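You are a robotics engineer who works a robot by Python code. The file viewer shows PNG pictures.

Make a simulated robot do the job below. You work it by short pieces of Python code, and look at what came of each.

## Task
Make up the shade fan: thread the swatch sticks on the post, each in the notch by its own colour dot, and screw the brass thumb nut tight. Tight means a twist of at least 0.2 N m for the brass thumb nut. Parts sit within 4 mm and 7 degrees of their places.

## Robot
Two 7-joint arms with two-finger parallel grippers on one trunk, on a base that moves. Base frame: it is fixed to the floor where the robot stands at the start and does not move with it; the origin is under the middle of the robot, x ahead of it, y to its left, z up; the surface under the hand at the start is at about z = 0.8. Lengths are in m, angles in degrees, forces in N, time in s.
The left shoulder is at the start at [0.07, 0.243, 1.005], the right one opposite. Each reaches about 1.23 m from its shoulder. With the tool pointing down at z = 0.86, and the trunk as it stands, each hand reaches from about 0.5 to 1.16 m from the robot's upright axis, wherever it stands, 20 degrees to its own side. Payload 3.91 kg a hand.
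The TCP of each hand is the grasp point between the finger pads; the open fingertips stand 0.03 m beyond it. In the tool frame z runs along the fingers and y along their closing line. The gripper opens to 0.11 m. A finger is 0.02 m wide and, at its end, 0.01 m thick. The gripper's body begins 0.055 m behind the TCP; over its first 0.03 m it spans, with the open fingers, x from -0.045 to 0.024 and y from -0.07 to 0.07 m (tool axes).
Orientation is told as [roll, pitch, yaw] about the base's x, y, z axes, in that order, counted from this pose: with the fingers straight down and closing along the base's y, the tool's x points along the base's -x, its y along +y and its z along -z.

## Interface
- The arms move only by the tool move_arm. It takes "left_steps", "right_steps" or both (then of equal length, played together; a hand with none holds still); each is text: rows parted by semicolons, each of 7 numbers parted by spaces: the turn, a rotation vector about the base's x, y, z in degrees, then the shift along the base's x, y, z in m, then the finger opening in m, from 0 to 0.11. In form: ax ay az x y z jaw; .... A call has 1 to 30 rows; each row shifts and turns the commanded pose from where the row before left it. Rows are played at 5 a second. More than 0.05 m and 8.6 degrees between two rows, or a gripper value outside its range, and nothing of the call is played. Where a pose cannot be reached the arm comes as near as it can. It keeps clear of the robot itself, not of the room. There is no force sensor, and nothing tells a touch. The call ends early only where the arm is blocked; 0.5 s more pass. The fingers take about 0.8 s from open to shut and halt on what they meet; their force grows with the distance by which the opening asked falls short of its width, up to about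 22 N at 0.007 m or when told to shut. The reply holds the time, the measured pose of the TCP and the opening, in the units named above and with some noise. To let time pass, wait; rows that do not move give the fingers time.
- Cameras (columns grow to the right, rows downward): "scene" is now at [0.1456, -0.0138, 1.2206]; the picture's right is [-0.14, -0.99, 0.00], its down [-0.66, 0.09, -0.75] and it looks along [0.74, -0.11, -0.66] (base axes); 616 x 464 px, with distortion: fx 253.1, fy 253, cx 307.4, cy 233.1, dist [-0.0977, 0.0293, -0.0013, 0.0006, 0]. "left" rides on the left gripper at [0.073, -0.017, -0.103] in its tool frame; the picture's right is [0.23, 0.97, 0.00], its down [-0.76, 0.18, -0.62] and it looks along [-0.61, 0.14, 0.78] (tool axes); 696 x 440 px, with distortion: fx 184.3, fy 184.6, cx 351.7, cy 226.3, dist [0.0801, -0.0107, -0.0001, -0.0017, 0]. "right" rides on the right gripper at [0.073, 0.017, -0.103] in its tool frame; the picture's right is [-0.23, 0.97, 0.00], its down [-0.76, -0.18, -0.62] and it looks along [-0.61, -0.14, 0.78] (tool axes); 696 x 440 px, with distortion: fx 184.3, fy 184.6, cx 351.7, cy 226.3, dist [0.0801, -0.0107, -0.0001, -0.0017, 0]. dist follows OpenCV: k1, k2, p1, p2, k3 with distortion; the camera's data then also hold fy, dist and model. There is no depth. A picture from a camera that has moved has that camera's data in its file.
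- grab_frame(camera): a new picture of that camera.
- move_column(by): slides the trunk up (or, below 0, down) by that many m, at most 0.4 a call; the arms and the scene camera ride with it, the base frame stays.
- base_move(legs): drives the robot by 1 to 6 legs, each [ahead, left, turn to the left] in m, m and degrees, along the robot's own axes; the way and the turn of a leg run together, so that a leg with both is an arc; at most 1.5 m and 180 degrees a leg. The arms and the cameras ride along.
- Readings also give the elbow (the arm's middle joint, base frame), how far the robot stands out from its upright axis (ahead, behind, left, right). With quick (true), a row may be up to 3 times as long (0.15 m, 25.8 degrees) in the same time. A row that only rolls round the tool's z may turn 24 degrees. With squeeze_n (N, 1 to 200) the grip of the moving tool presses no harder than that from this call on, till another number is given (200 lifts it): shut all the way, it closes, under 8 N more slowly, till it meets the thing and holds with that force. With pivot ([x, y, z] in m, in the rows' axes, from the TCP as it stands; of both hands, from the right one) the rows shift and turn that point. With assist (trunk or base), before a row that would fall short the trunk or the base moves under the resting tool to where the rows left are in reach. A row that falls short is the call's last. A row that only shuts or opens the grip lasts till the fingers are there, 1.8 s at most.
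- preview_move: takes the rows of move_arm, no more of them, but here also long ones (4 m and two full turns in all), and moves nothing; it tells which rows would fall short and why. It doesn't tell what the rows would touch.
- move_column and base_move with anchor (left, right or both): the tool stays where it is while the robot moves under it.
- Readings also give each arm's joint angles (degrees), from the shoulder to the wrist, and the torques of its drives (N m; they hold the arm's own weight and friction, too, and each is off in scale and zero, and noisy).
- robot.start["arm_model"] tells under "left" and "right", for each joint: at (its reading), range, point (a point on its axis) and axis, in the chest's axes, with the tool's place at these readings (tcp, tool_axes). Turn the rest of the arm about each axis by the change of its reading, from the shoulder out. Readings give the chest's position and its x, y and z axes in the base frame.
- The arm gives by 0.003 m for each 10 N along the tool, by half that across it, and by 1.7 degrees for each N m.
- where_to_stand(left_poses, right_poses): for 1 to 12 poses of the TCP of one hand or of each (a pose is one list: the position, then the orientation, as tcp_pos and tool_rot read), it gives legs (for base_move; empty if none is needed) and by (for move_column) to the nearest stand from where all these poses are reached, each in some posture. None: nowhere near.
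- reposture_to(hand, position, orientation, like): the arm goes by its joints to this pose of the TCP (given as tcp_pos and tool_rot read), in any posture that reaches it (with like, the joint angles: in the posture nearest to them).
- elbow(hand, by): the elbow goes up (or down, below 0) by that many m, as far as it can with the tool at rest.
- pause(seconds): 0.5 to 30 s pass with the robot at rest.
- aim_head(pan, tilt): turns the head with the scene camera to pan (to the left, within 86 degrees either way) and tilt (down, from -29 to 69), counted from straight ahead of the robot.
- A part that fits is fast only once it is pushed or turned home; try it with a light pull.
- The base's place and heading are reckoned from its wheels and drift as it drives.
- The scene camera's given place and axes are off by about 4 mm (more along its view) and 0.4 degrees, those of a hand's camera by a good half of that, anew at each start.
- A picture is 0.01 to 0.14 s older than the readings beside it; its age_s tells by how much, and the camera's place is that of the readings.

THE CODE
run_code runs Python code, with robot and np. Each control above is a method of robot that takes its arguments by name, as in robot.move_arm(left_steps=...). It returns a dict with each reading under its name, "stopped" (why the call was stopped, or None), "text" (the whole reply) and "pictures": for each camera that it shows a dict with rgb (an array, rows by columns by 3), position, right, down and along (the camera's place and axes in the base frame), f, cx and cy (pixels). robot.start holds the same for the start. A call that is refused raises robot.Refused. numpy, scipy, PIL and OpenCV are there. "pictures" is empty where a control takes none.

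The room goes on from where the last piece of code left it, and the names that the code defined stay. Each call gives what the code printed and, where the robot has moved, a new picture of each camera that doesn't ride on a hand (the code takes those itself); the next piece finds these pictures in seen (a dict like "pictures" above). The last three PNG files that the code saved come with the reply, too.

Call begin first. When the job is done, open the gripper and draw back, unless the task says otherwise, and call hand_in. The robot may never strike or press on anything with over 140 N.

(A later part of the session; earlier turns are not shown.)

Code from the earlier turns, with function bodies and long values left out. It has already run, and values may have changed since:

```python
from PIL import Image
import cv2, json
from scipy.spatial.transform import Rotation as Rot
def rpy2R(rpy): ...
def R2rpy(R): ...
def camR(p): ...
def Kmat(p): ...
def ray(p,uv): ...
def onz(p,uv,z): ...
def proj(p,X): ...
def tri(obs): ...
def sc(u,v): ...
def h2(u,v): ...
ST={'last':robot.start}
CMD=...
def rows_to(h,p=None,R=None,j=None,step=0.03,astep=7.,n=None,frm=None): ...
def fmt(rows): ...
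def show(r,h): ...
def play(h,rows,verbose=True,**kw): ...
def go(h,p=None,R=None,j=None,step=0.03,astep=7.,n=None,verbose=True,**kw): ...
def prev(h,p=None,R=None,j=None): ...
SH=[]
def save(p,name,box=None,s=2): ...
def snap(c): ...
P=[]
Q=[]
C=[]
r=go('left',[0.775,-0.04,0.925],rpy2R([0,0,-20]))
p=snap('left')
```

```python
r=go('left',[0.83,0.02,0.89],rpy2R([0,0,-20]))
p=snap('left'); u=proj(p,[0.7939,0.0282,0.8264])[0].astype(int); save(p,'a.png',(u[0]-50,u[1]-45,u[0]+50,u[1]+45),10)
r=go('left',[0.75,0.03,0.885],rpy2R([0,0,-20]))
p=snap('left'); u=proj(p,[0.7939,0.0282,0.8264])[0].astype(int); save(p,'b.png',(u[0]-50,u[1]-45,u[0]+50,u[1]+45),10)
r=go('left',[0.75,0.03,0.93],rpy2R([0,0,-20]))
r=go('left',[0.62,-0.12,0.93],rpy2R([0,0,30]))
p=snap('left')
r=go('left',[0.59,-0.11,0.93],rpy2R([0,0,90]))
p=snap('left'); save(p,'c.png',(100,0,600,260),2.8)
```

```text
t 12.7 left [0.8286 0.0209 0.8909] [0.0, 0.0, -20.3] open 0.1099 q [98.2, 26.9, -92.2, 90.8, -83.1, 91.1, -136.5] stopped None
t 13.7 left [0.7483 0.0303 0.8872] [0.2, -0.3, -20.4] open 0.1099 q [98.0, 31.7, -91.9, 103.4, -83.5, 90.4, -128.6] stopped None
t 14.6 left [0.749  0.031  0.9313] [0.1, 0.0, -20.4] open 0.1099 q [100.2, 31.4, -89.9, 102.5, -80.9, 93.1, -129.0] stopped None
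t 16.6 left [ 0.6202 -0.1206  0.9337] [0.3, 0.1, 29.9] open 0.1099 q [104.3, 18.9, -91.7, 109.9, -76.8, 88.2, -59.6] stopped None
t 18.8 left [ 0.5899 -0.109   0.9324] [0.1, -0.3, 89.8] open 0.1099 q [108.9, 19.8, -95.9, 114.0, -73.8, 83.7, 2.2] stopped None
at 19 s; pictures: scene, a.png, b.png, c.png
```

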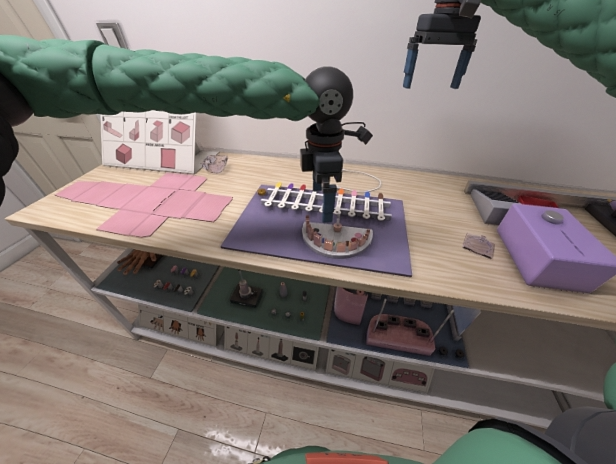

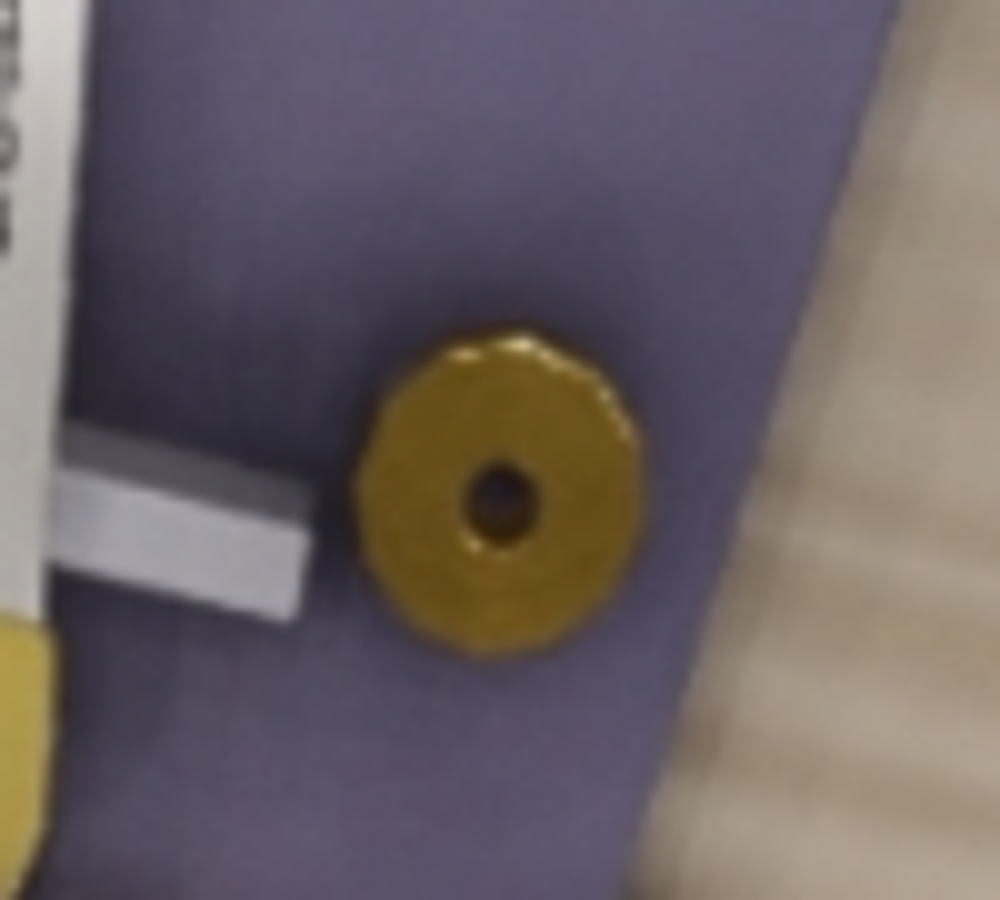

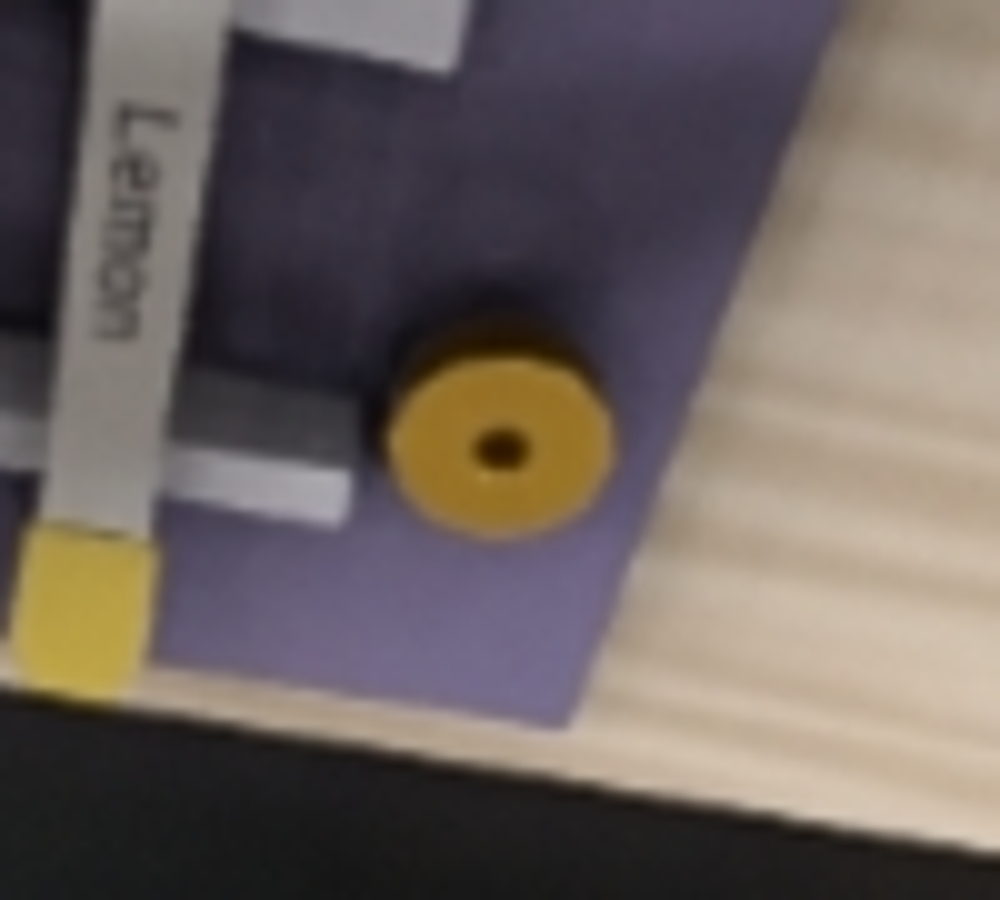

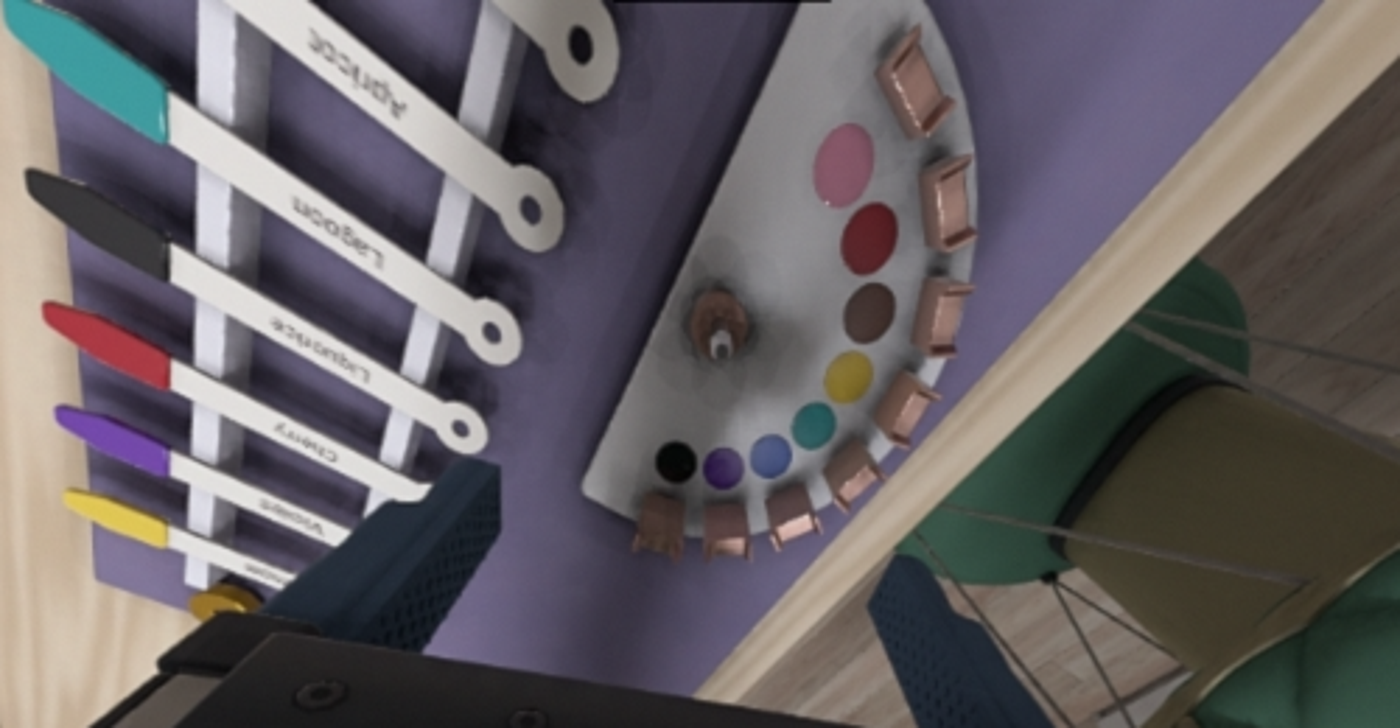

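```python
POST=np.array([0.591,-0.150])
def dirv(a): return np.array([np.cos(np.radians(a)),np.sin(np.radians(a))])
ims=[]
for yaw,rr,z in [(130,0.04,0.925),(170,0.04,0.925),(170,-0.02,0.925),(210,0.04,0.925),(235,0.0,0.93)]:
    r=go('left',np.r_[POST+rr*dirv(yaw),z],rpy2R([0,0,yaw]))
    robot.pause(seconds=0.5); ST['last']=robot.pause(seconds=0.5)
    p=snap('left'); ims.append(p)
save(ims[1],'a.png',(200,0,500,230),4.5)
save(ims[2],'b.png',(200,60,500,260),4.5)
save(ims[4],'c.png',(200,30,500,260),4.5)
```

```text
t 20.4 left [ 0.5654 -0.1195  0.9279] [0.1, -0.2, 129.9] open 0.1099 q [112.5, 18.3, -99.1, 116.1, -71.7, 79.4, 44.2] stopped None
t 22.9 left [ 0.5506 -0.1426  0.9275] [-0.1, -0.4, 170.1] open 0.1099 q [116.4, 15.0, -102.5, 115.6, -69.0, 75.0, 85.2] stopped None
t 24.9 left [ 0.6098 -0.1534  0.928 ] [-0.1, -0.3, 169.9] open 0.1099 q [115.2, 13.9, -103.4, 108.4, -68.7, 76.4, 78.9] stopped None
t 27.6 left [ 0.5551 -0.1709  0.9271] [-0.1, 0.1, -149.6] open 0.1099 q [121.2, 10.9, -106.9, 113.0, -64.9, 69.9, 123.4] stopped None
t 29.7 left [ 0.5896 -0.1499  0.9323] [-0.3, 0.1, -125.1] open 0.1099 q [123.6, 12.1, -110.7, 110.8, -62.2, 68.5, 142.1] stopped None
at 31 s; pictures: scene, a.png, b.png, c.png
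```

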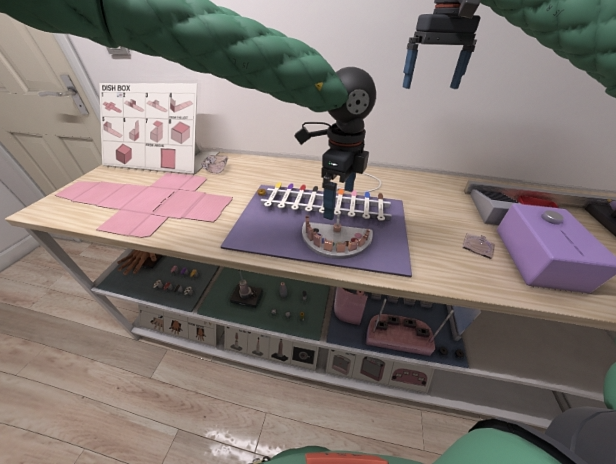

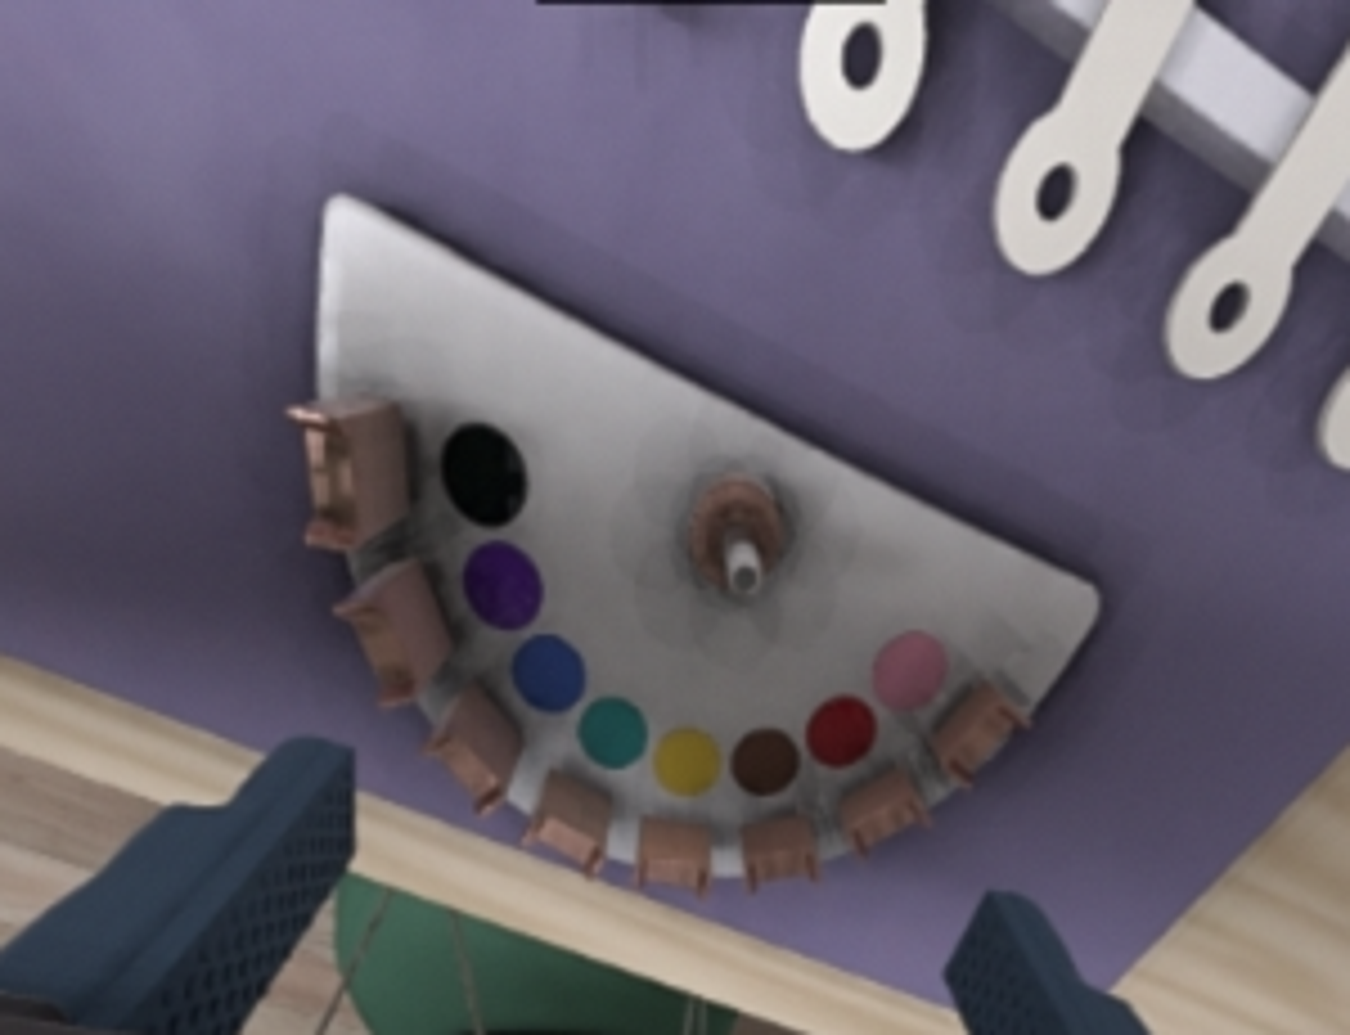

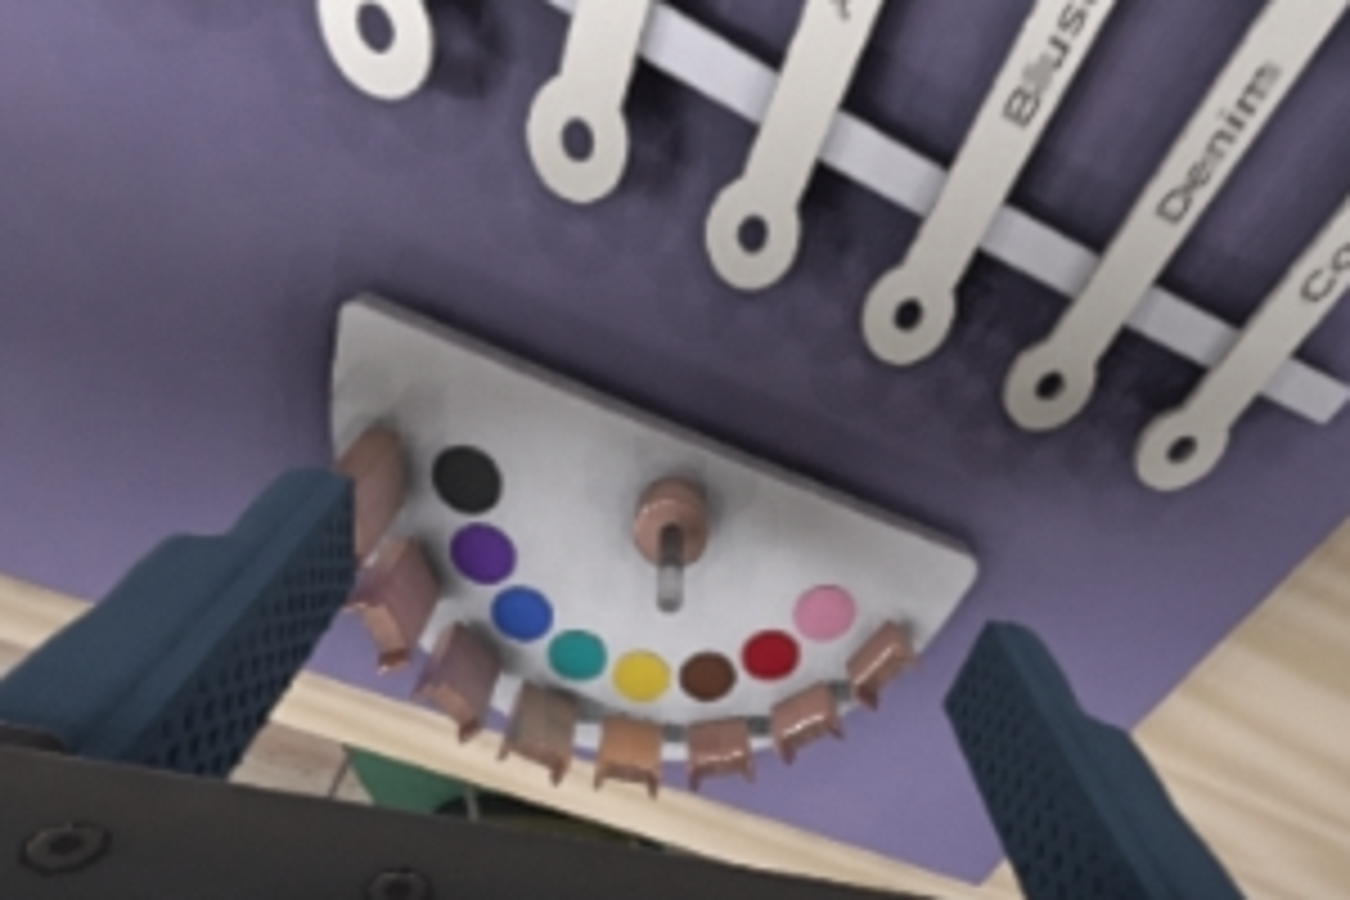

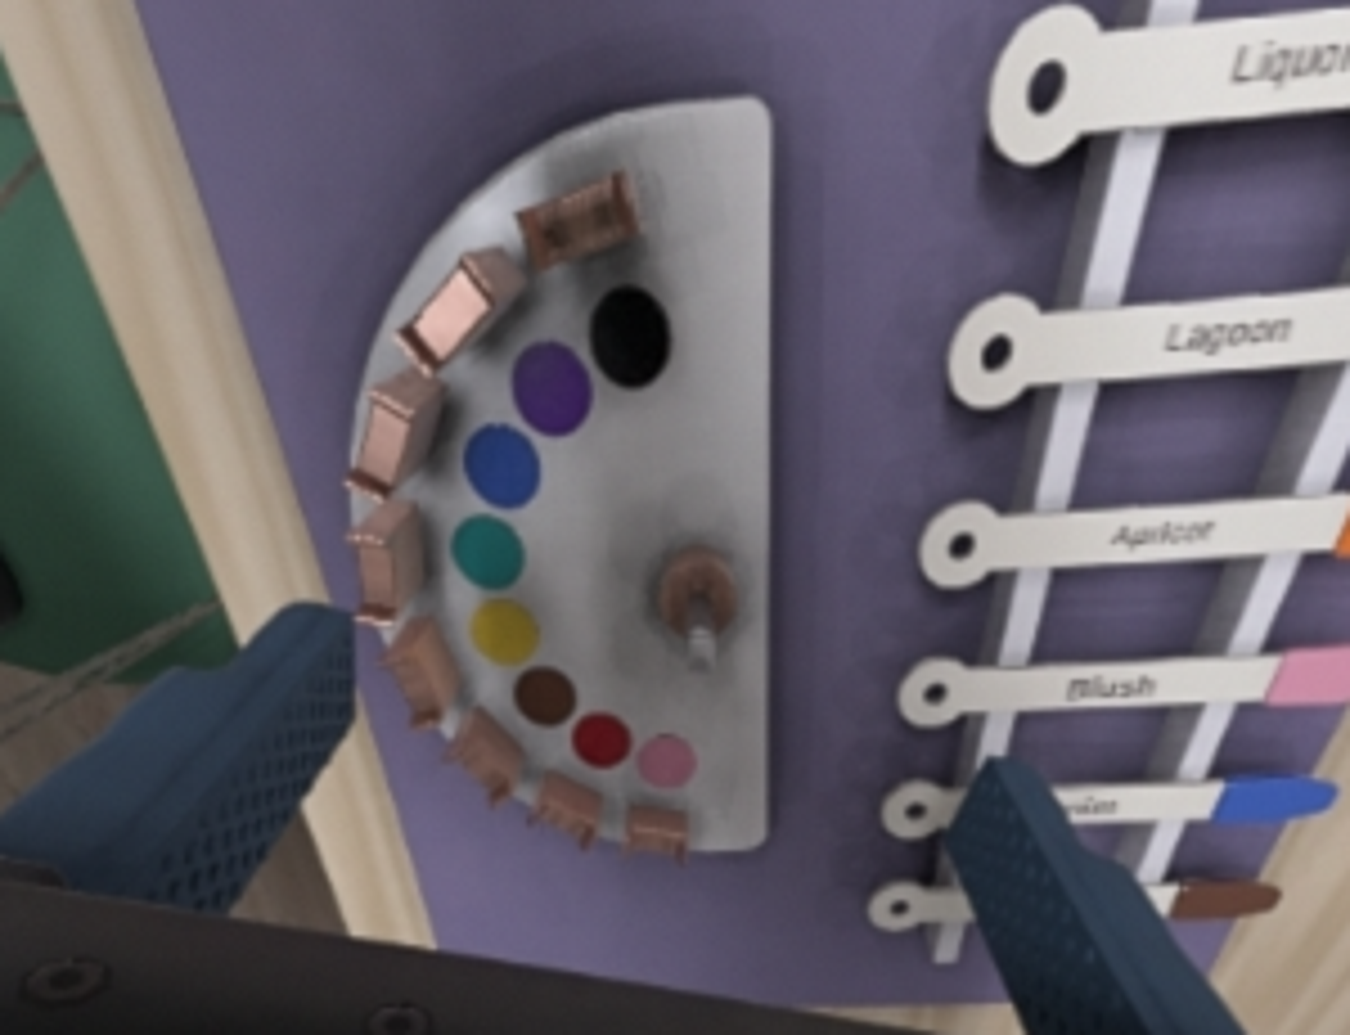

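```python
from scipy.ndimage import map_coordinates, gaussian_filter1d
from scipy.optimize import least_squares
def sample(p,X,order=3):
    uv=proj(p,X.reshape(-1,3))
    im=p['rgb'].astype(np.float32)
    out=cv2.remap(im,uv[:,0].astype(np.float32).reshape(X.shape[0],-1),uv[:,1].astype(np.float32).reshape(X.shape[0],-1),cv2.INTER_CUBIC,borderMode=cv2.BORDER_CONSTANT)
    return out
def ortho(p,c,z,w,h,res=0.0002,ang=0):
    # picture up = direction ang, picture right = ang-90
    nx,ny=int(w/res),int(h/res)
    a=(np.arange(nx)-nx/2)*res; b=-(np.arange(ny)-ny/2)*res
    A,B=np.meshgrid(a,b)
    XY=np.array(c[:2])+A[...,None]*dirv(ang-90)+B[...,None]*dirv(ang)
    X=np.dstack([XY,np.full(A.shape,z)])
    return np.clip(sample(p,X),0,255).astype(np.uint8),XY
for p in SH: print(p['id'],p['cam'],p['left_p'],R2rpy(p['left_R']),p['age_s'])
im,XY=ortho(SH[1],[0.56,-0.14],0.823,0.22,0.16,0.0002,-20); Image.fromarray(im).save('a.png')
im2,XY2=ortho(SH[3],[0.71,-0.15],0.833,0.36,0.18,0.00025,-20); Image.fromarray(im2).save('b.png')
```

```text
0 left [ 0.5502 -0.1199  0.9621] [ -0.1   0.4 -19.9] 0.021
1 left [ 0.599  -0.138   0.9261] [ -0.1   0.4 -19.9] 0.028
2 left [ 0.6494 -0.1503  0.9266] [  0.1   0.  -20.3] 0.043
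3 left [ 0.7185 -0.1905  0.9273] [  0.    0.  -20.3] 0.048
4 left [ 0.7729 -0.0396  0.9276] [  0.1  -0.1 -20.3] 0.043
5 left [0.8286 0.0209 0.8909] [  0.    0.  -20.3] 0.04
6 left [0.7483 0.0303 0.8872] [  0.2  -0.3 -20.4] 0.037
7 left [ 0.6202 -0.1206  0.9337] [ 0.3  0.1 29.9] 0.046
8 left [ 0.5899 -0.109   0.9324] [ 0.1 -0.3 89.8] 0.041
9 left [ 0.5656 -0.1194  0.9274] [  0.   -0.3 129.8] 0.054
10 left [ 0.5507 -0.1425  0.9275] [ -0.1  -0.3 169.9] 0.03
11 left [ 0.6101 -0.1536  0.9277] [ -0.1  -0.3 169.9] 0.025
12 left [ 0.5562 -0.1692  0.9277] [  -0.1    0.  -149.8] 0.035
13 left [ 0.5894 -0.15    0.9324] [  -0.2    0.1 -125.3] 0.046
at 31 s; pictures: a.png, b.png
```

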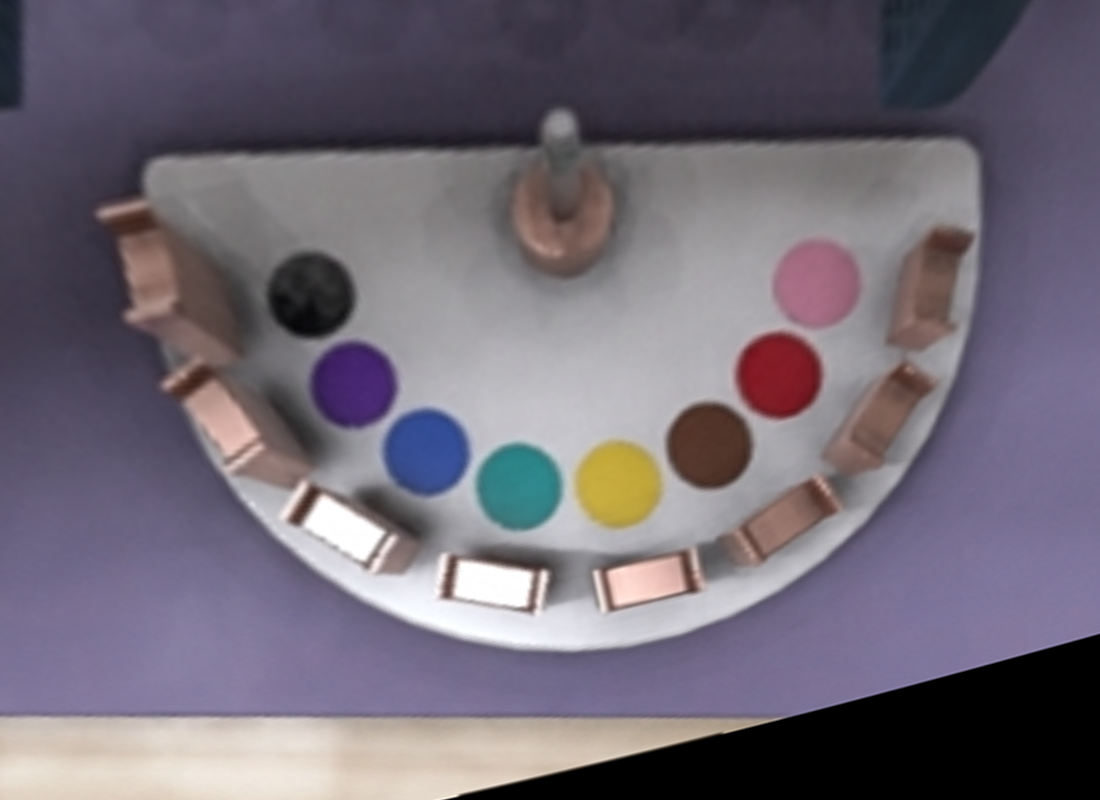

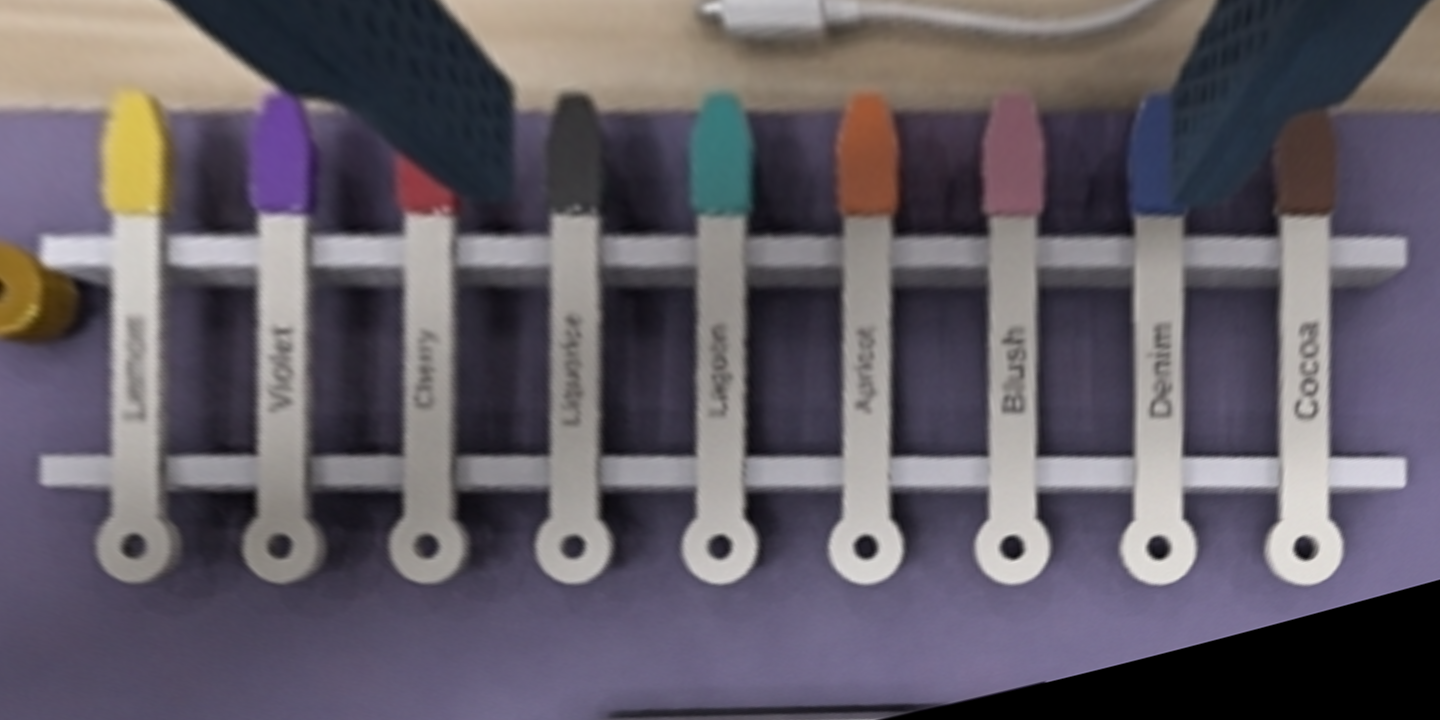

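```python
names=['pink','red','brown','yellow','teal','blue','purple','black']
dpx=[(817,283),(779,375),(709,445),(618,484),(519,487),(427,452),(354,384),(311,294)]
DOT={n:np.r_[XY[v,u],0.823] for n,(u,v) in zip(names,dpx)}
rnames=['yellow','purple','red','black','teal','orange','pink','blue','brown']
hpx=[134,281,427,574,720,866,1012,1159,1305]
HOLE={n:np.r_[XY2[547,u],0.833] for n,u in zip(rnames,hpx)}
def fitcirc(p,c,r0,dr,angs=None,sign=0,it=3,fixr=False,ret=False,chan=None):
    c=np.array(c,float); r=r0
    if angs is None: angs=np.arange(0,360,6.)
    D=np.c_[np.cos(np.radians(angs)),np.sin(np.radians(angs)),np.zeros(len(angs))]
    for k in range(it):
        w=dr if k==0 else min(dr,0.0015)
        rs=np.arange(r-w-0.0006,r+w+0.0006,0.00005)
        X=c+D[:,None,:]*rs[None,:,None]
        uv=proj(p,X.reshape(-1,3))
        if uv.min()<2 or uv[:,0].max()>p['rgb'].shape[1]-3 or uv[:,1].max()>p['rgb'].shape[0]-3: return None
        im=p['rgb'].astype(float)
        s=np.stack([map_coordinates(im[...,j],[uv[:,1],uv[:,0]],order=1).reshape(X.shape[:2]) for j in range(3)],-1)
        if chan is not None: s=(s@np.array(chan))[...,None]
        g=gaussian_filter1d(s,7,axis=1,order=1)
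        m=np.linalg.norm(g,axis=2) if sign==0 else sign*g.sum(2)
        m[:,:12]=0; m[:,-12:]=0
        i=m.argmax(1); wt=m.max(1)
        pts=c[:2]+D[:,:2]*rs[i][:,None]
        f=lambda x:(np.linalg.norm(pts-x[:2],axis=1)-(r0 if fixr else x[2]))*1000
        o=least_squares(f,np.r_[c[:2],r],loss='cauchy',f_scale=0.2,x_scale=1e-3)
        c[:2]=o.x[:2]; r=r0 if fixr else o.x[2]
    e=f(o.x)
    if ret: return c,r,np.median(abs(e)),np.mean(abs(e)<0.35),pts,wt
    return c,r,np.median(abs(e)),np.mean(abs(e)<0.35)
def findblob(p,c,r0,win=0.007):
    best=None
    for dx in np.arange(-win,win+1e-6,win/2):
        for dy in np.arange(-win,win+1e-6,win/2):
            pass
OBS=[]
for p in SH:
    s=''
    for n in names:
        o=fitcirc(p,DOT[n],0.0085,0.0045,it=4)
        if o is None: continue
        ok=o[3]>0.85 and abs(o[1]-0.0085)<0.0007
        if ok: OBS.append((p['id'],'d'+n,proj(p,o[0])[0])); s+=' %s(%.1f,%.1f,r%.1f)'%(n,*(1000*(o[0]-DOT[n])[:2]),o[1]*1000)
    print(p['id'],s)
```

```text
0  yellow(-1.6,-0.0,r8.8) teal(-1.6,0.1,r8.7) blue(-1.5,0.4,r8.8)
1  pink(-0.1,0.2,r8.9) red(0.0,0.1,r8.6) brown(-0.1,0.0,r8.7) yellow(-0.1,-0.0,r8.7) teal(0.1,0.0,r8.7) blue(0.1,0.2,r8.7) purple(-0.1,0.2,r8.7) black(-0.2,0.0,r8.7)
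2  pink(0.8,0.2,r8.9) red(0.8,0.1,r8.7) black(0.5,0.3,r8.7)
3 
4 
5 
6 
7  pink(1.8,-3.2,r8.8) red(1.9,-3.1,r8.7) brown(1.7,-3.0,r8.8) yellow(1.8,-2.8,r9.2) black(1.9,-3.0,r8.6)
8  pink(5.0,-2.3,r8.9) red(5.1,-2.3,r8.7) brown(4.9,-2.3,r8.8) yellow(5.0,-2.4,r8.8) teal(5.2,-2.3,r8.8) blue(5.2,-2.2,r8.9) purple(5.0,-2.1,r8.8) black(5.0,-2.1,r8.6)
9  red(5.1,-0.5,r8.7) brown(5.0,-0.6,r8.7) yellow(5.1,-0.5,r8.8) teal(5.2,-0.7,r8.7) blue(5.1,-0.6,r8.7) purple(4.9,-0.5,r8.7) black(4.7,-0.6,r8.5)
10 
11  blue(6.6,2.6,r8.7) purple(6.3,2.5,r8.8) black(6.2,2.5,r8.6)
12  red(3.6,3.9,r8.6) brown(3.4,3.9,r8.6) yellow(3.5,3.9,r8.7) teal(3.5,3.5,r8.6) blue(3.5,3.7,r8.6) purple(3.3,3.6,r8.7) black(3.1,3.5,r8.6)
13  red(2.3,4.4,r8.6) brown(2.2,4.5,r8.7) teal(2.4,4.3,r8.8) blue(2.3,4.5,r8.7) purple(2.2,4.5,r8.7) black(2.1,4.5,r8.6)
at 31 s; pictures: none, as the robot has not moved
```

```python
def settle(n=1):
    for i in range(n): ST['last']=robot.pause(seconds=0.5)
def tiltR(yaw,pitch=0,roll=0):
    return Rot.from_euler('z',yaw,degrees=True).as_matrix()@rpy2R([roll,pitch,0])
for pos,R in [([0.57,-0.15,0.935],tiltR(160,25)),([0.58,-0.15,0.935],tiltR(160,-25)),([0.56,-0.14,0.95],tiltR(100,0,25)),([0.58,-0.14,0.95],tiltR(60,0,-25)),([0.58,-0.14,0.935],tiltR(-20,-20)),([0.57,-0.14,0.935],tiltR(-20,20))]:
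    rows,new=rows_to('left',pos,R,None,0.05,8.5)
    t=robot.preview_move(left_steps=fmt(rows))['text']
    if 'every row' not in t: print(t); continue
    r=go('left',pos,R); settle(2); p=snap('left')
save(p,'a.png')
```

```text
t 33.5 left [ 0.5689 -0.1513  0.9388] [-0.3, 25.0, 159.9] open 0.1099 q [125.7, 14.1, -109.2, 123.4, -92.2, 62.4, 90.2] stopped None
t 36.6 left [ 0.5788 -0.151   0.937 ] [0.2, -25.1, 160.0] open 0.1099 q [113.3, 11.2, -103.8, 101.5, -46.8, 88.2, 62.3] stopped None
t 40.0 left [ 0.558  -0.1405  0.9524] [24.7, -0.1, 100.2] open 0.1099 q [101.6, 18.2, -89.1, 107.5, -54.3, 86.7, 9.3] stopped None
t 43.4 left [ 0.5772 -0.1399  0.9542] [-25.3, 0.2, 60.1] open 0.1099 q [107.9, 20.7, -91.9, 123.5, -98.7, 77.2, -14.2] stopped None
t 47.1 left [ 0.5788 -0.1404  0.9374] [-0.4, -19.8, -19.9] open 0.1099 q [110.4, 18.5, -95.5, 121.3, -93.2, 78.1, -95.7] stopped None
t 49.8 left [ 0.569  -0.1388  0.9371] [-0.2, 19.9, -19.7] open 0.1099 q [104.6, 14.5, -92.9, 105.7, -57.9, 93.2, -109.2] stopped None
at 51 s; pictures: scene, a.png
```

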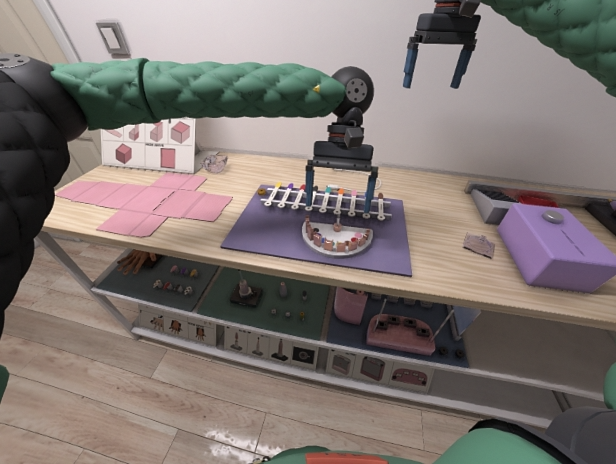

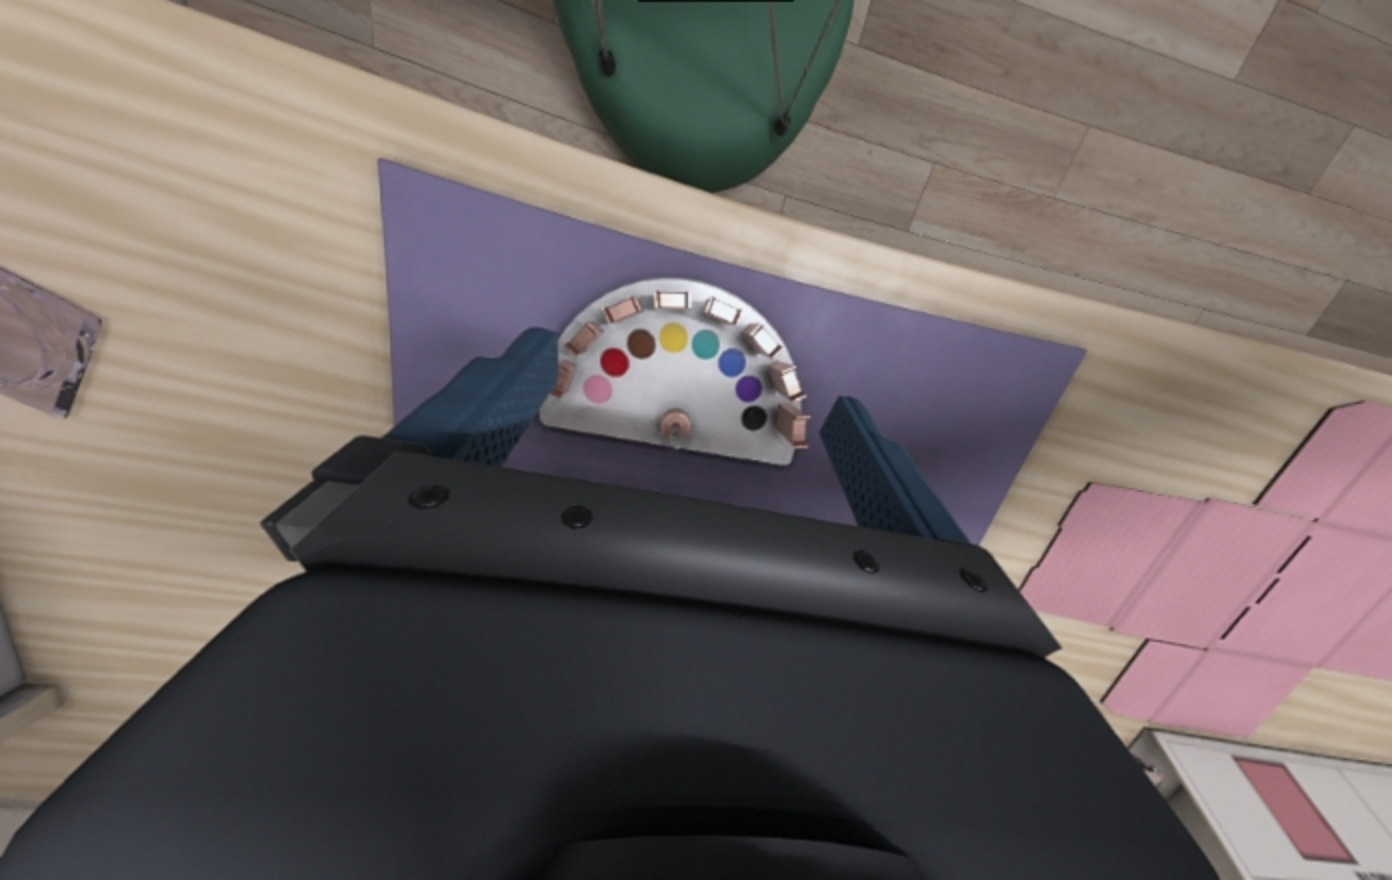

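```python
CAL={'left':np.zeros(6),'right':np.zeros(6),'scene':np.zeros(6)}
def cor(p,x=None):
    x=CAL[p['cam']] if x is None else x
    M=camR(p); q=dict(p)
    q['position']=np.array(p['position'])+M.T@x[3:6]
    M2=Rot.from_rotvec(x[:3]).as_matrix()@M
    q['right'],q['down'],q['along']=M2
    return q
PTS={'d'+n:DOT[n].copy() for n in names}; PTS.update({'h'+n:HOLE[n].copy() for n in rnames})
def detect(shots,w=0.0045,holes=True):
    OBS=[]
    for p in shots:
        q=cor(p)
        for k,X in PTS.items():
            if k[0]=='d':
                o=fitcirc(q,X,0.0087,w,it=4)
                if o is not None and o[3]>0.85 and abs(o[1]-0.0087)<0.0006 and np.linalg.norm(o[0]-X)<w*1.6: OBS.append((p['id'],k,proj(q,o[0])[0]))
            elif k[0]=='h' and holes:
                v=X-q['position']
                if np.hypot(v[0],v[1])>0.55*abs(v[2]): continue
                o=fitcirc(q,X,0.0033,0.002,it=4,sign=1)
                if o is not None and o[3]>0.85 and abs(o[1]-0.0032)<0.0006:
                    OBS.append((p['id'],k,proj(q,o[0])[0]))
    return OBS
def BA(OBS,cam='left'):
    cnt={}
    for i,k,uv in OBS: cnt[k]=cnt.get(k,0)+1
    keys=[k for k in cnt if cnt[k]>=2]
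    ids=sorted({i for i,k,uv in OBS})
    grp={i:[(keys.index(k),uv) for ii,k,uv in OBS if ii==i and k in keys] for i in ids}
    def f(x):
        P=x[6:].reshape(-1,3); out=[]
        for i in ids:
            if not grp[i]: continue
            q=cor(SH[i],x[:6]); out.append((proj(q,P[[g[0] for g in grp[i]]])-np.array([g[1] for g in grp[i]])).ravel())
        out.append(x[:3]/0.01*0.2); out.append(x[3:6]/0.003*0.2)
        return np.concatenate(out)
    x0=np.r_[CAL[cam],np.array([PTS[k] for k in keys]).ravel()]
    o=least_squares(f,x0,loss='soft_l1',f_scale=0.3,x_scale=1e-3)
    CAL[cam]=o.x[:6]
    for j,k in enumerate(keys): PTS[k]=o.x[6+3*j:9+3*j]
    e=f(o.x)[:-6]; print('n',len(OBS),'rms',np.sqrt(np.mean(e**2)),'cal',np.degrees(o.x[:3]),o.x[3:6]*1000)
    return keys
OBS=detect(SH,holes=False); BA(OBS)
d=np.mean([PTS['d'+n]-DOT[n] for n in names],0); print(d)
for n in rnames: PTS['h'+n]=HOLE[n]+d
for it in range(2):
    OBS=detect(SH,0.002); keys=BA(OBS)
for k in PTS: print(k,PTS[k],sum(1 for o in OBS if o[1]==k))
for i in range(len(SH)):
    e=[proj(cor(SH[i]),PTS[k])[0]-uv for ii,k,uv in OBS if ii==i]
    if e: print(i,len(e),np.mean(e,0),np.std(e,0))
```

```text
n 81 rms 0.45642700514382434 cal [0.8656 0.6877 0.3591] [ 4.3987  0.3111 -2.0264]
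[0.0025 0.0005 0.0001]
n 132 rms 0.6536250204781219 cal [0.455  0.4377 0.3839] [ 3.5862  2.0478 -1.5131]
n 136 rms 0.6589197231909519 cal [0.4316 0.4654 0.3233] [ 3.5888  2.1507 -1.6298]
dpink [ 0.5665 -0.1986  0.8232] 8
dred [ 0.5516 -0.1849  0.8232] 15
dbrown [ 0.5429 -0.1667  0.8236] 12
dyellow [ 0.5417 -0.1466  0.8226] 12
dteal [ 0.5483 -0.1275  0.8238] 11
dblue [ 0.5613 -0.1122  0.8234] 13
dpurple [ 0.5791 -0.1029  0.8235] 11
dblack [ 0.5992 -0.101   0.8233] 14
hyellow [0.7187 0.0042 0.8331] 0
hpurple [ 0.7061 -0.0304  0.8331] 0
hred [ 0.6936 -0.0647  0.8331] 1
hblack [ 0.6823 -0.096   0.8271] 6
hteal [ 0.6694 -0.132   0.8281] 10
horange [ 0.6563 -0.1679  0.8287] 9
hpink [ 0.6434 -0.2033  0.8285] 8
hblue [ 0.6303 -0.2388  0.8285] 5
hbrown [ 0.6185 -0.2709  0.8331] 1
0 2 [0.2139 0.1871] [0.0283 0.1012]
1 8 [-0.5795 -0.228 ] [0.2235 0.1447]
2 6 [-0.8565 -0.4488] [0.3304 0.1422]
3 6 [-0.8085  0.3451] [1.1683 0.6129]
4 2 [-0.2526 -0.2591] [0.1398 0.2605]
7 9 [0.7115 0.4879] [0.4694 0.3847]
8 11 [0.0539 0.4273] [0.1717 0.1272]
9 10 [-1.0759 -0.4752] [0.3609 0.294 ]
10 9 [0.4683 2.1776] [0.0749 0.4494]
11 10 [0.6988 0.2029] [1.1041 1.0966]
12 9 [ 0.5701 -0.2617] [0.4402 0.3027]
13 8 [ 0.5168 -0.0466] [0.2251 0.3543]
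14 11 [-0.3209  0.1642] [0.1153 0.3257]
15 6 [0.0581 0.4079] [0.0503 0.2338]
16 8 [-0.0071 -0.0128] [0.2932 0.1725]
17 7 [-0.3534 -0.1286] [0.1313 0.2326]
18 6 [ 0.701  -0.2693] [0.1228 0.0905]
19 8 [-0.1244 -0.0361] [0.0567 0.0611]
at 51 s; pictures: none, as the robot has not moved
```

```python
def cor(p,x=None,dv=None):
    x=CAL[p['cam']] if x is None else x
    M=camR(p); q=dict(p)
    pos=np.array(p['position'])+M.T@x[3:6]
    M2=Rot.from_rotvec(x[:3]).as_matrix()@M
    dv=p.get('dv') if dv is None else dv
    if dv is not None:
        pos=pos+dv[3:6]; M2=M2@Rot.from_rotvec(dv[:3]).as_matrix().T
    q['position']=pos; q['right'],q['down'],q['along']=M2
    return q
def BA2(OBS,cam='left',sp=0.001,sa=0.2,spx=0.12,intr=False):
    cnt={}
    for i,k,uv in OBS: cnt[k]=cnt.get(k,0)+1
    keys=[k for k in cnt if cnt[k]>=2]
    ids=sorted({i for i,k,uv in OBS if k in keys})
    grp={i:(np.array([keys.index(k) for ii,k,uv in OBS if ii==i and k in keys]),np.array([uv for ii,k,uv in OBS if ii==i and k in keys])) for i in ids}
    nk=len(keys)
    def f(x):
        P=x[9:9+3*nk].reshape(-1,3); V=x[9+3*nk:].reshape(-1,6); out=[]
        for j,i in enumerate(ids):
            q=cor(SH[i],x[:6],V[j])
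            if intr: q['f']=q['f']*(1+x[6]); q['fy']=q['fy']*(1+x[6]); q['cx']=q['cx']+x[7]*200; q['cy']=q['cy']+x[8]*200
            out.append((proj(q,P[grp[i][0]])-grp[i][1]).ravel()/spx)
        n=sum(len(o) for o in out)
        out+= [x[:3]/np.radians(0.4),x[3:6]/0.003,x[6:9]/0.01,V[:,:3].ravel()/np.radians(sa),V[:,3:].ravel()/sp]
        f.n=n
        return np.concatenate(out)
    x0=np.r_[CAL[cam],0,0,0,np.array([PTS[k] for k in keys]).ravel(),np.array([SH[i].get('dv',np.zeros(6)) for i in ids]).ravel()]
    o=least_squares(f,x0,loss='soft_l1',f_scale=2,x_scale=1e-3,max_nfev=25)
    e=f(o.x)[:f.n]*spx; print('n',len(OBS),'rms',np.sqrt(np.mean(e**2)),'cal',np.degrees(o.x[:3]),o.x[3:6]*1000,'intr',o.x[6:9]*[100,200,200])
    if intr: return
    CAL[cam]=o.x[:6]
    for j,k in enumerate(keys): PTS[k]=o.x[9+3*j:12+3*j]
    V=o.x[9+3*nk:].reshape(-1,6)
    for j,i in enumerate(ids): SH[i]['dv']=V[j]
for n in rnames: PTS['h'+n][2]=0.831
for it in range(3):
    BA2(OBS)
    for n,a,b in [('yellow','black',3),('purple','black',2),('red','black',1),('brown','black',-5)]:
        if sum(1 for o in OBS if o[1]=='h'+n)<2: PTS['h'+n]=PTS['hblack']+b*(PTS['hblack']-PTS['hblue'])/4
    OBS=detect(SH,0.002)
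BA2(OBS); BA2(OBS,intr=True)
for k in PTS: print(k,PTS[k],sum(1 for o in OBS if o[1]==k))
for p in SH:
    if 'dv' in p: print(p['id'],np.round(R2rpy(p['left_R'])),np.round(np.degrees(p['dv'][:3]),2),np.round(p['dv'][3:]*1000,2))
```

```text
n 136 rms 0.044537202719192974 cal [ 0.2241 -0.102   0.0922] [ 1.0676  2.7891 -1.465 ] intr [ 0.  0. -0.]
n 141 rms 0.04315857614559197 cal [ 0.1971 -0.0988  0.0646] [ 1.0354  2.866  -1.3627] intr [-0. -0.  0.]
n 144 rms 0.043242045263958126 cal [ 0.1992 -0.0954  0.0643] [ 1.047   2.8961 -1.4123] intr [-0.  0. -0.]
n 142 rms 0.04360605626776199 cal [ 0.1985 -0.0961  0.0657] [ 1.0475  2.8988 -1.4153] intr [ 0. -0. -0.]
n 142 rms 0.037296320172703755 cal [ 0.1068 -0.0636  0.094 ] [ 0.9203  2.7605 -1.0382] intr [ 0.0394 -0.2897 -0.3571]
dpink [ 0.5663 -0.1985  0.8223] 8
dred [ 0.5514 -0.1849  0.8223] 15
dbrown [ 0.5427 -0.1666  0.8223] 12
dyellow [ 0.5416 -0.1465  0.8221] 9
dteal [ 0.548  -0.1274  0.8224] 13
dblue [ 0.5611 -0.112   0.8223] 14
dpurple [ 0.579  -0.1027  0.8224] 10
dblack [ 0.5991 -0.1008  0.8224] 14
hyellow [0.7211 0.0104 0.8279] 2
hpurple [ 0.7082 -0.0253  0.8283] 2
hred [ 0.6953 -0.0607  0.829 ] 2
hblack [ 0.6824 -0.0963  0.8291] 6
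hteal [ 0.6695 -0.1319  0.8289] 10
horange [ 0.6565 -0.1675  0.8288] 10
hpink [ 0.6436 -0.2031  0.8285] 8
hblue [ 0.6306 -0.2387  0.8288] 6
hbrown [ 0.6177 -0.2743  0.8287] 1
0 [ -0.   0. -20.] [ 0.02 -0.03 -0.09] [ 0.22 -0.01 -0.21]
1 [ -0.   0. -20.] [-0.06  0.04 -0.02] [-0.32  0.08  0.28]
2 [  0.   0. -20.] [-0.05  0.12 -0.01] [ 0.12 -0.14  0.14]
3 [  0.   0. -20.] [-0.07 -0.03  0.  ] [ 0.21 -0.44 -0.1 ]
4 [  0.  -0. -20.] [-0.05  0.05  0.1 ] [-0.4  -0.6  -0.74]
6 [  0.  -0. -20.] [ 0.02 -0.03 -0.04] [0.11 0.24 0.35]
7 [ 0.  0. 30.] [ 0.08 -0.02  0.12] [-0.18  0.62 -0.31]
8 [ 0. -0. 90.] [-0.02 -0.   -0.02] [-0.2   0.53  0.02]
9 [  0.  -0. 130.] [ 0.02 -0.06 -0.05] [0.85 0.43 0.58]
10 [ -0.  -0. 170.] [ 0.04  0.14 -0.  ] [-1.16 -0.81  0.59]
11 [ -0.  -0. 170.] [-0.09 -0.05  0.06] [0.06 0.06 0.01]
12 [  -0.    0. -150.] [-0.04 -0.08 -0.03] [ 0.44 -0.03  1.01]
13 [  -0.    0. -125.] [-0.05 -0.04 -0.05] [ 0.54 -0.09 -0.22]
14 [ -0.  25. 160.] [ 0.09 -0.    0.01] [-0.17  0.26 -0.08]
15 [  0. -25. 160.] [0.01 0.01 0.03] [-0.46  0.01 -0.69]
16 [ 25.  -0. 100.] [0.08 0.05 0.07] [ 0.58 -0.2   0.16]
17 [-25.   0.  60.] [ 0.   -0.01 -0.07] [-0.   -0.37  0.6 ]
18 [ -1. -20. -20.] [ 0.09 -0.02  0.03] [-0.27  0.6  -1.05]
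19 [ -0.  20. -20.] [-0.    0.01  0.04] [-0.04 -0.16 -0.37]
at 51 s; pictures: none, as the robot has not moved
```

```python
D=np.array([PTS['d'+n] for n in names])
def fm(x): return (np.array([x[:2]+x[2]*dirv(x[3]-i*x[4]) for i in range(8)])-D[:,:2]).ravel()*1000
o=least_squares(fm,[0.593,-0.15,0.052,238,22]); print(o.x,np.round(fm(o.x),2))
POST=o.x[:2].copy(); RD=o.x[2]; ANG={n:o.x[3]-i*o.x[4] for i,n in enumerate(names)}; ZD=D[:,2].mean(); print(ANG,ZD)
def vslice(p,c,ang,w,z0,z1,res=0.0001):
    # vertical plane through c, horizontal axis along direction ang
    a=np.arange(-w/2,w/2,res); z=np.arange(z1,z0,-res)
    A,Z=np.meshgrid(a,z)
    X=np.dstack([c[0]+A*dirv(ang)[0],c[1]+A*dirv(ang)[1],Z])
    im=np.clip(sample(p,X),0,255).astype(np.uint8).copy()
    for zz in np.arange(np.ceil(z0*200)/200,z1,0.005):
        v=int(round((z1-zz)/res)); cv2.line(im,(0,v),(25,v),(255,255,0),1); cv2.putText(im,'%d'%round(zz*1000),(27,v+4),0,0.4,(255,255,0),1)
    cv2.line(im,(im.shape[1]//2,0),(im.shape[1]//2,15),(0,255,0),1)
    return im
ims=[]
for i in [0,11,15,18,17]:
    q=cor(SH[i]); v=POST-q['position'][:2]; a=np.degrees(np.arctan2(v[1],v[0]))
    print(i,np.degrees(np.arctan2(np.linalg.norm(v),q['position'][2]-0.86)))
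    ims.append(vslice(q,POST,a-90,0.03,0.81,0.895))
Image.fromarray(np.hstack(ims)).save('a.png')
```

```text
[  0.594   -0.1535   0.0529 238.4049  21.9947] [-0.03  0.01  0.02  0.01  0.04 -0.02 -0.03  0.01 -0.04 -0.01  0.01 -0.02  0.01  0.01  0.02  0.01]
{'pink': np.float64(238.404867565323), 'red': np.float64(216.4101473247734), 'brown': np.float64(194.41542708422375), 'yellow': np.float64(172.4207068436741), 'teal': np.float64(150.4259866031245), 'blue': np.float64(128.4312663625749), 'purple': np.float64(106.43654612202525), 'black': np.float64(84.44182588147561)} 0.8223006264222072
0 30.674877646872392
11 27.324518865978217
15 33.723798678662305
18 38.424759354429284
17 23.591130990697152
at 51 s; pictures: a.png
```

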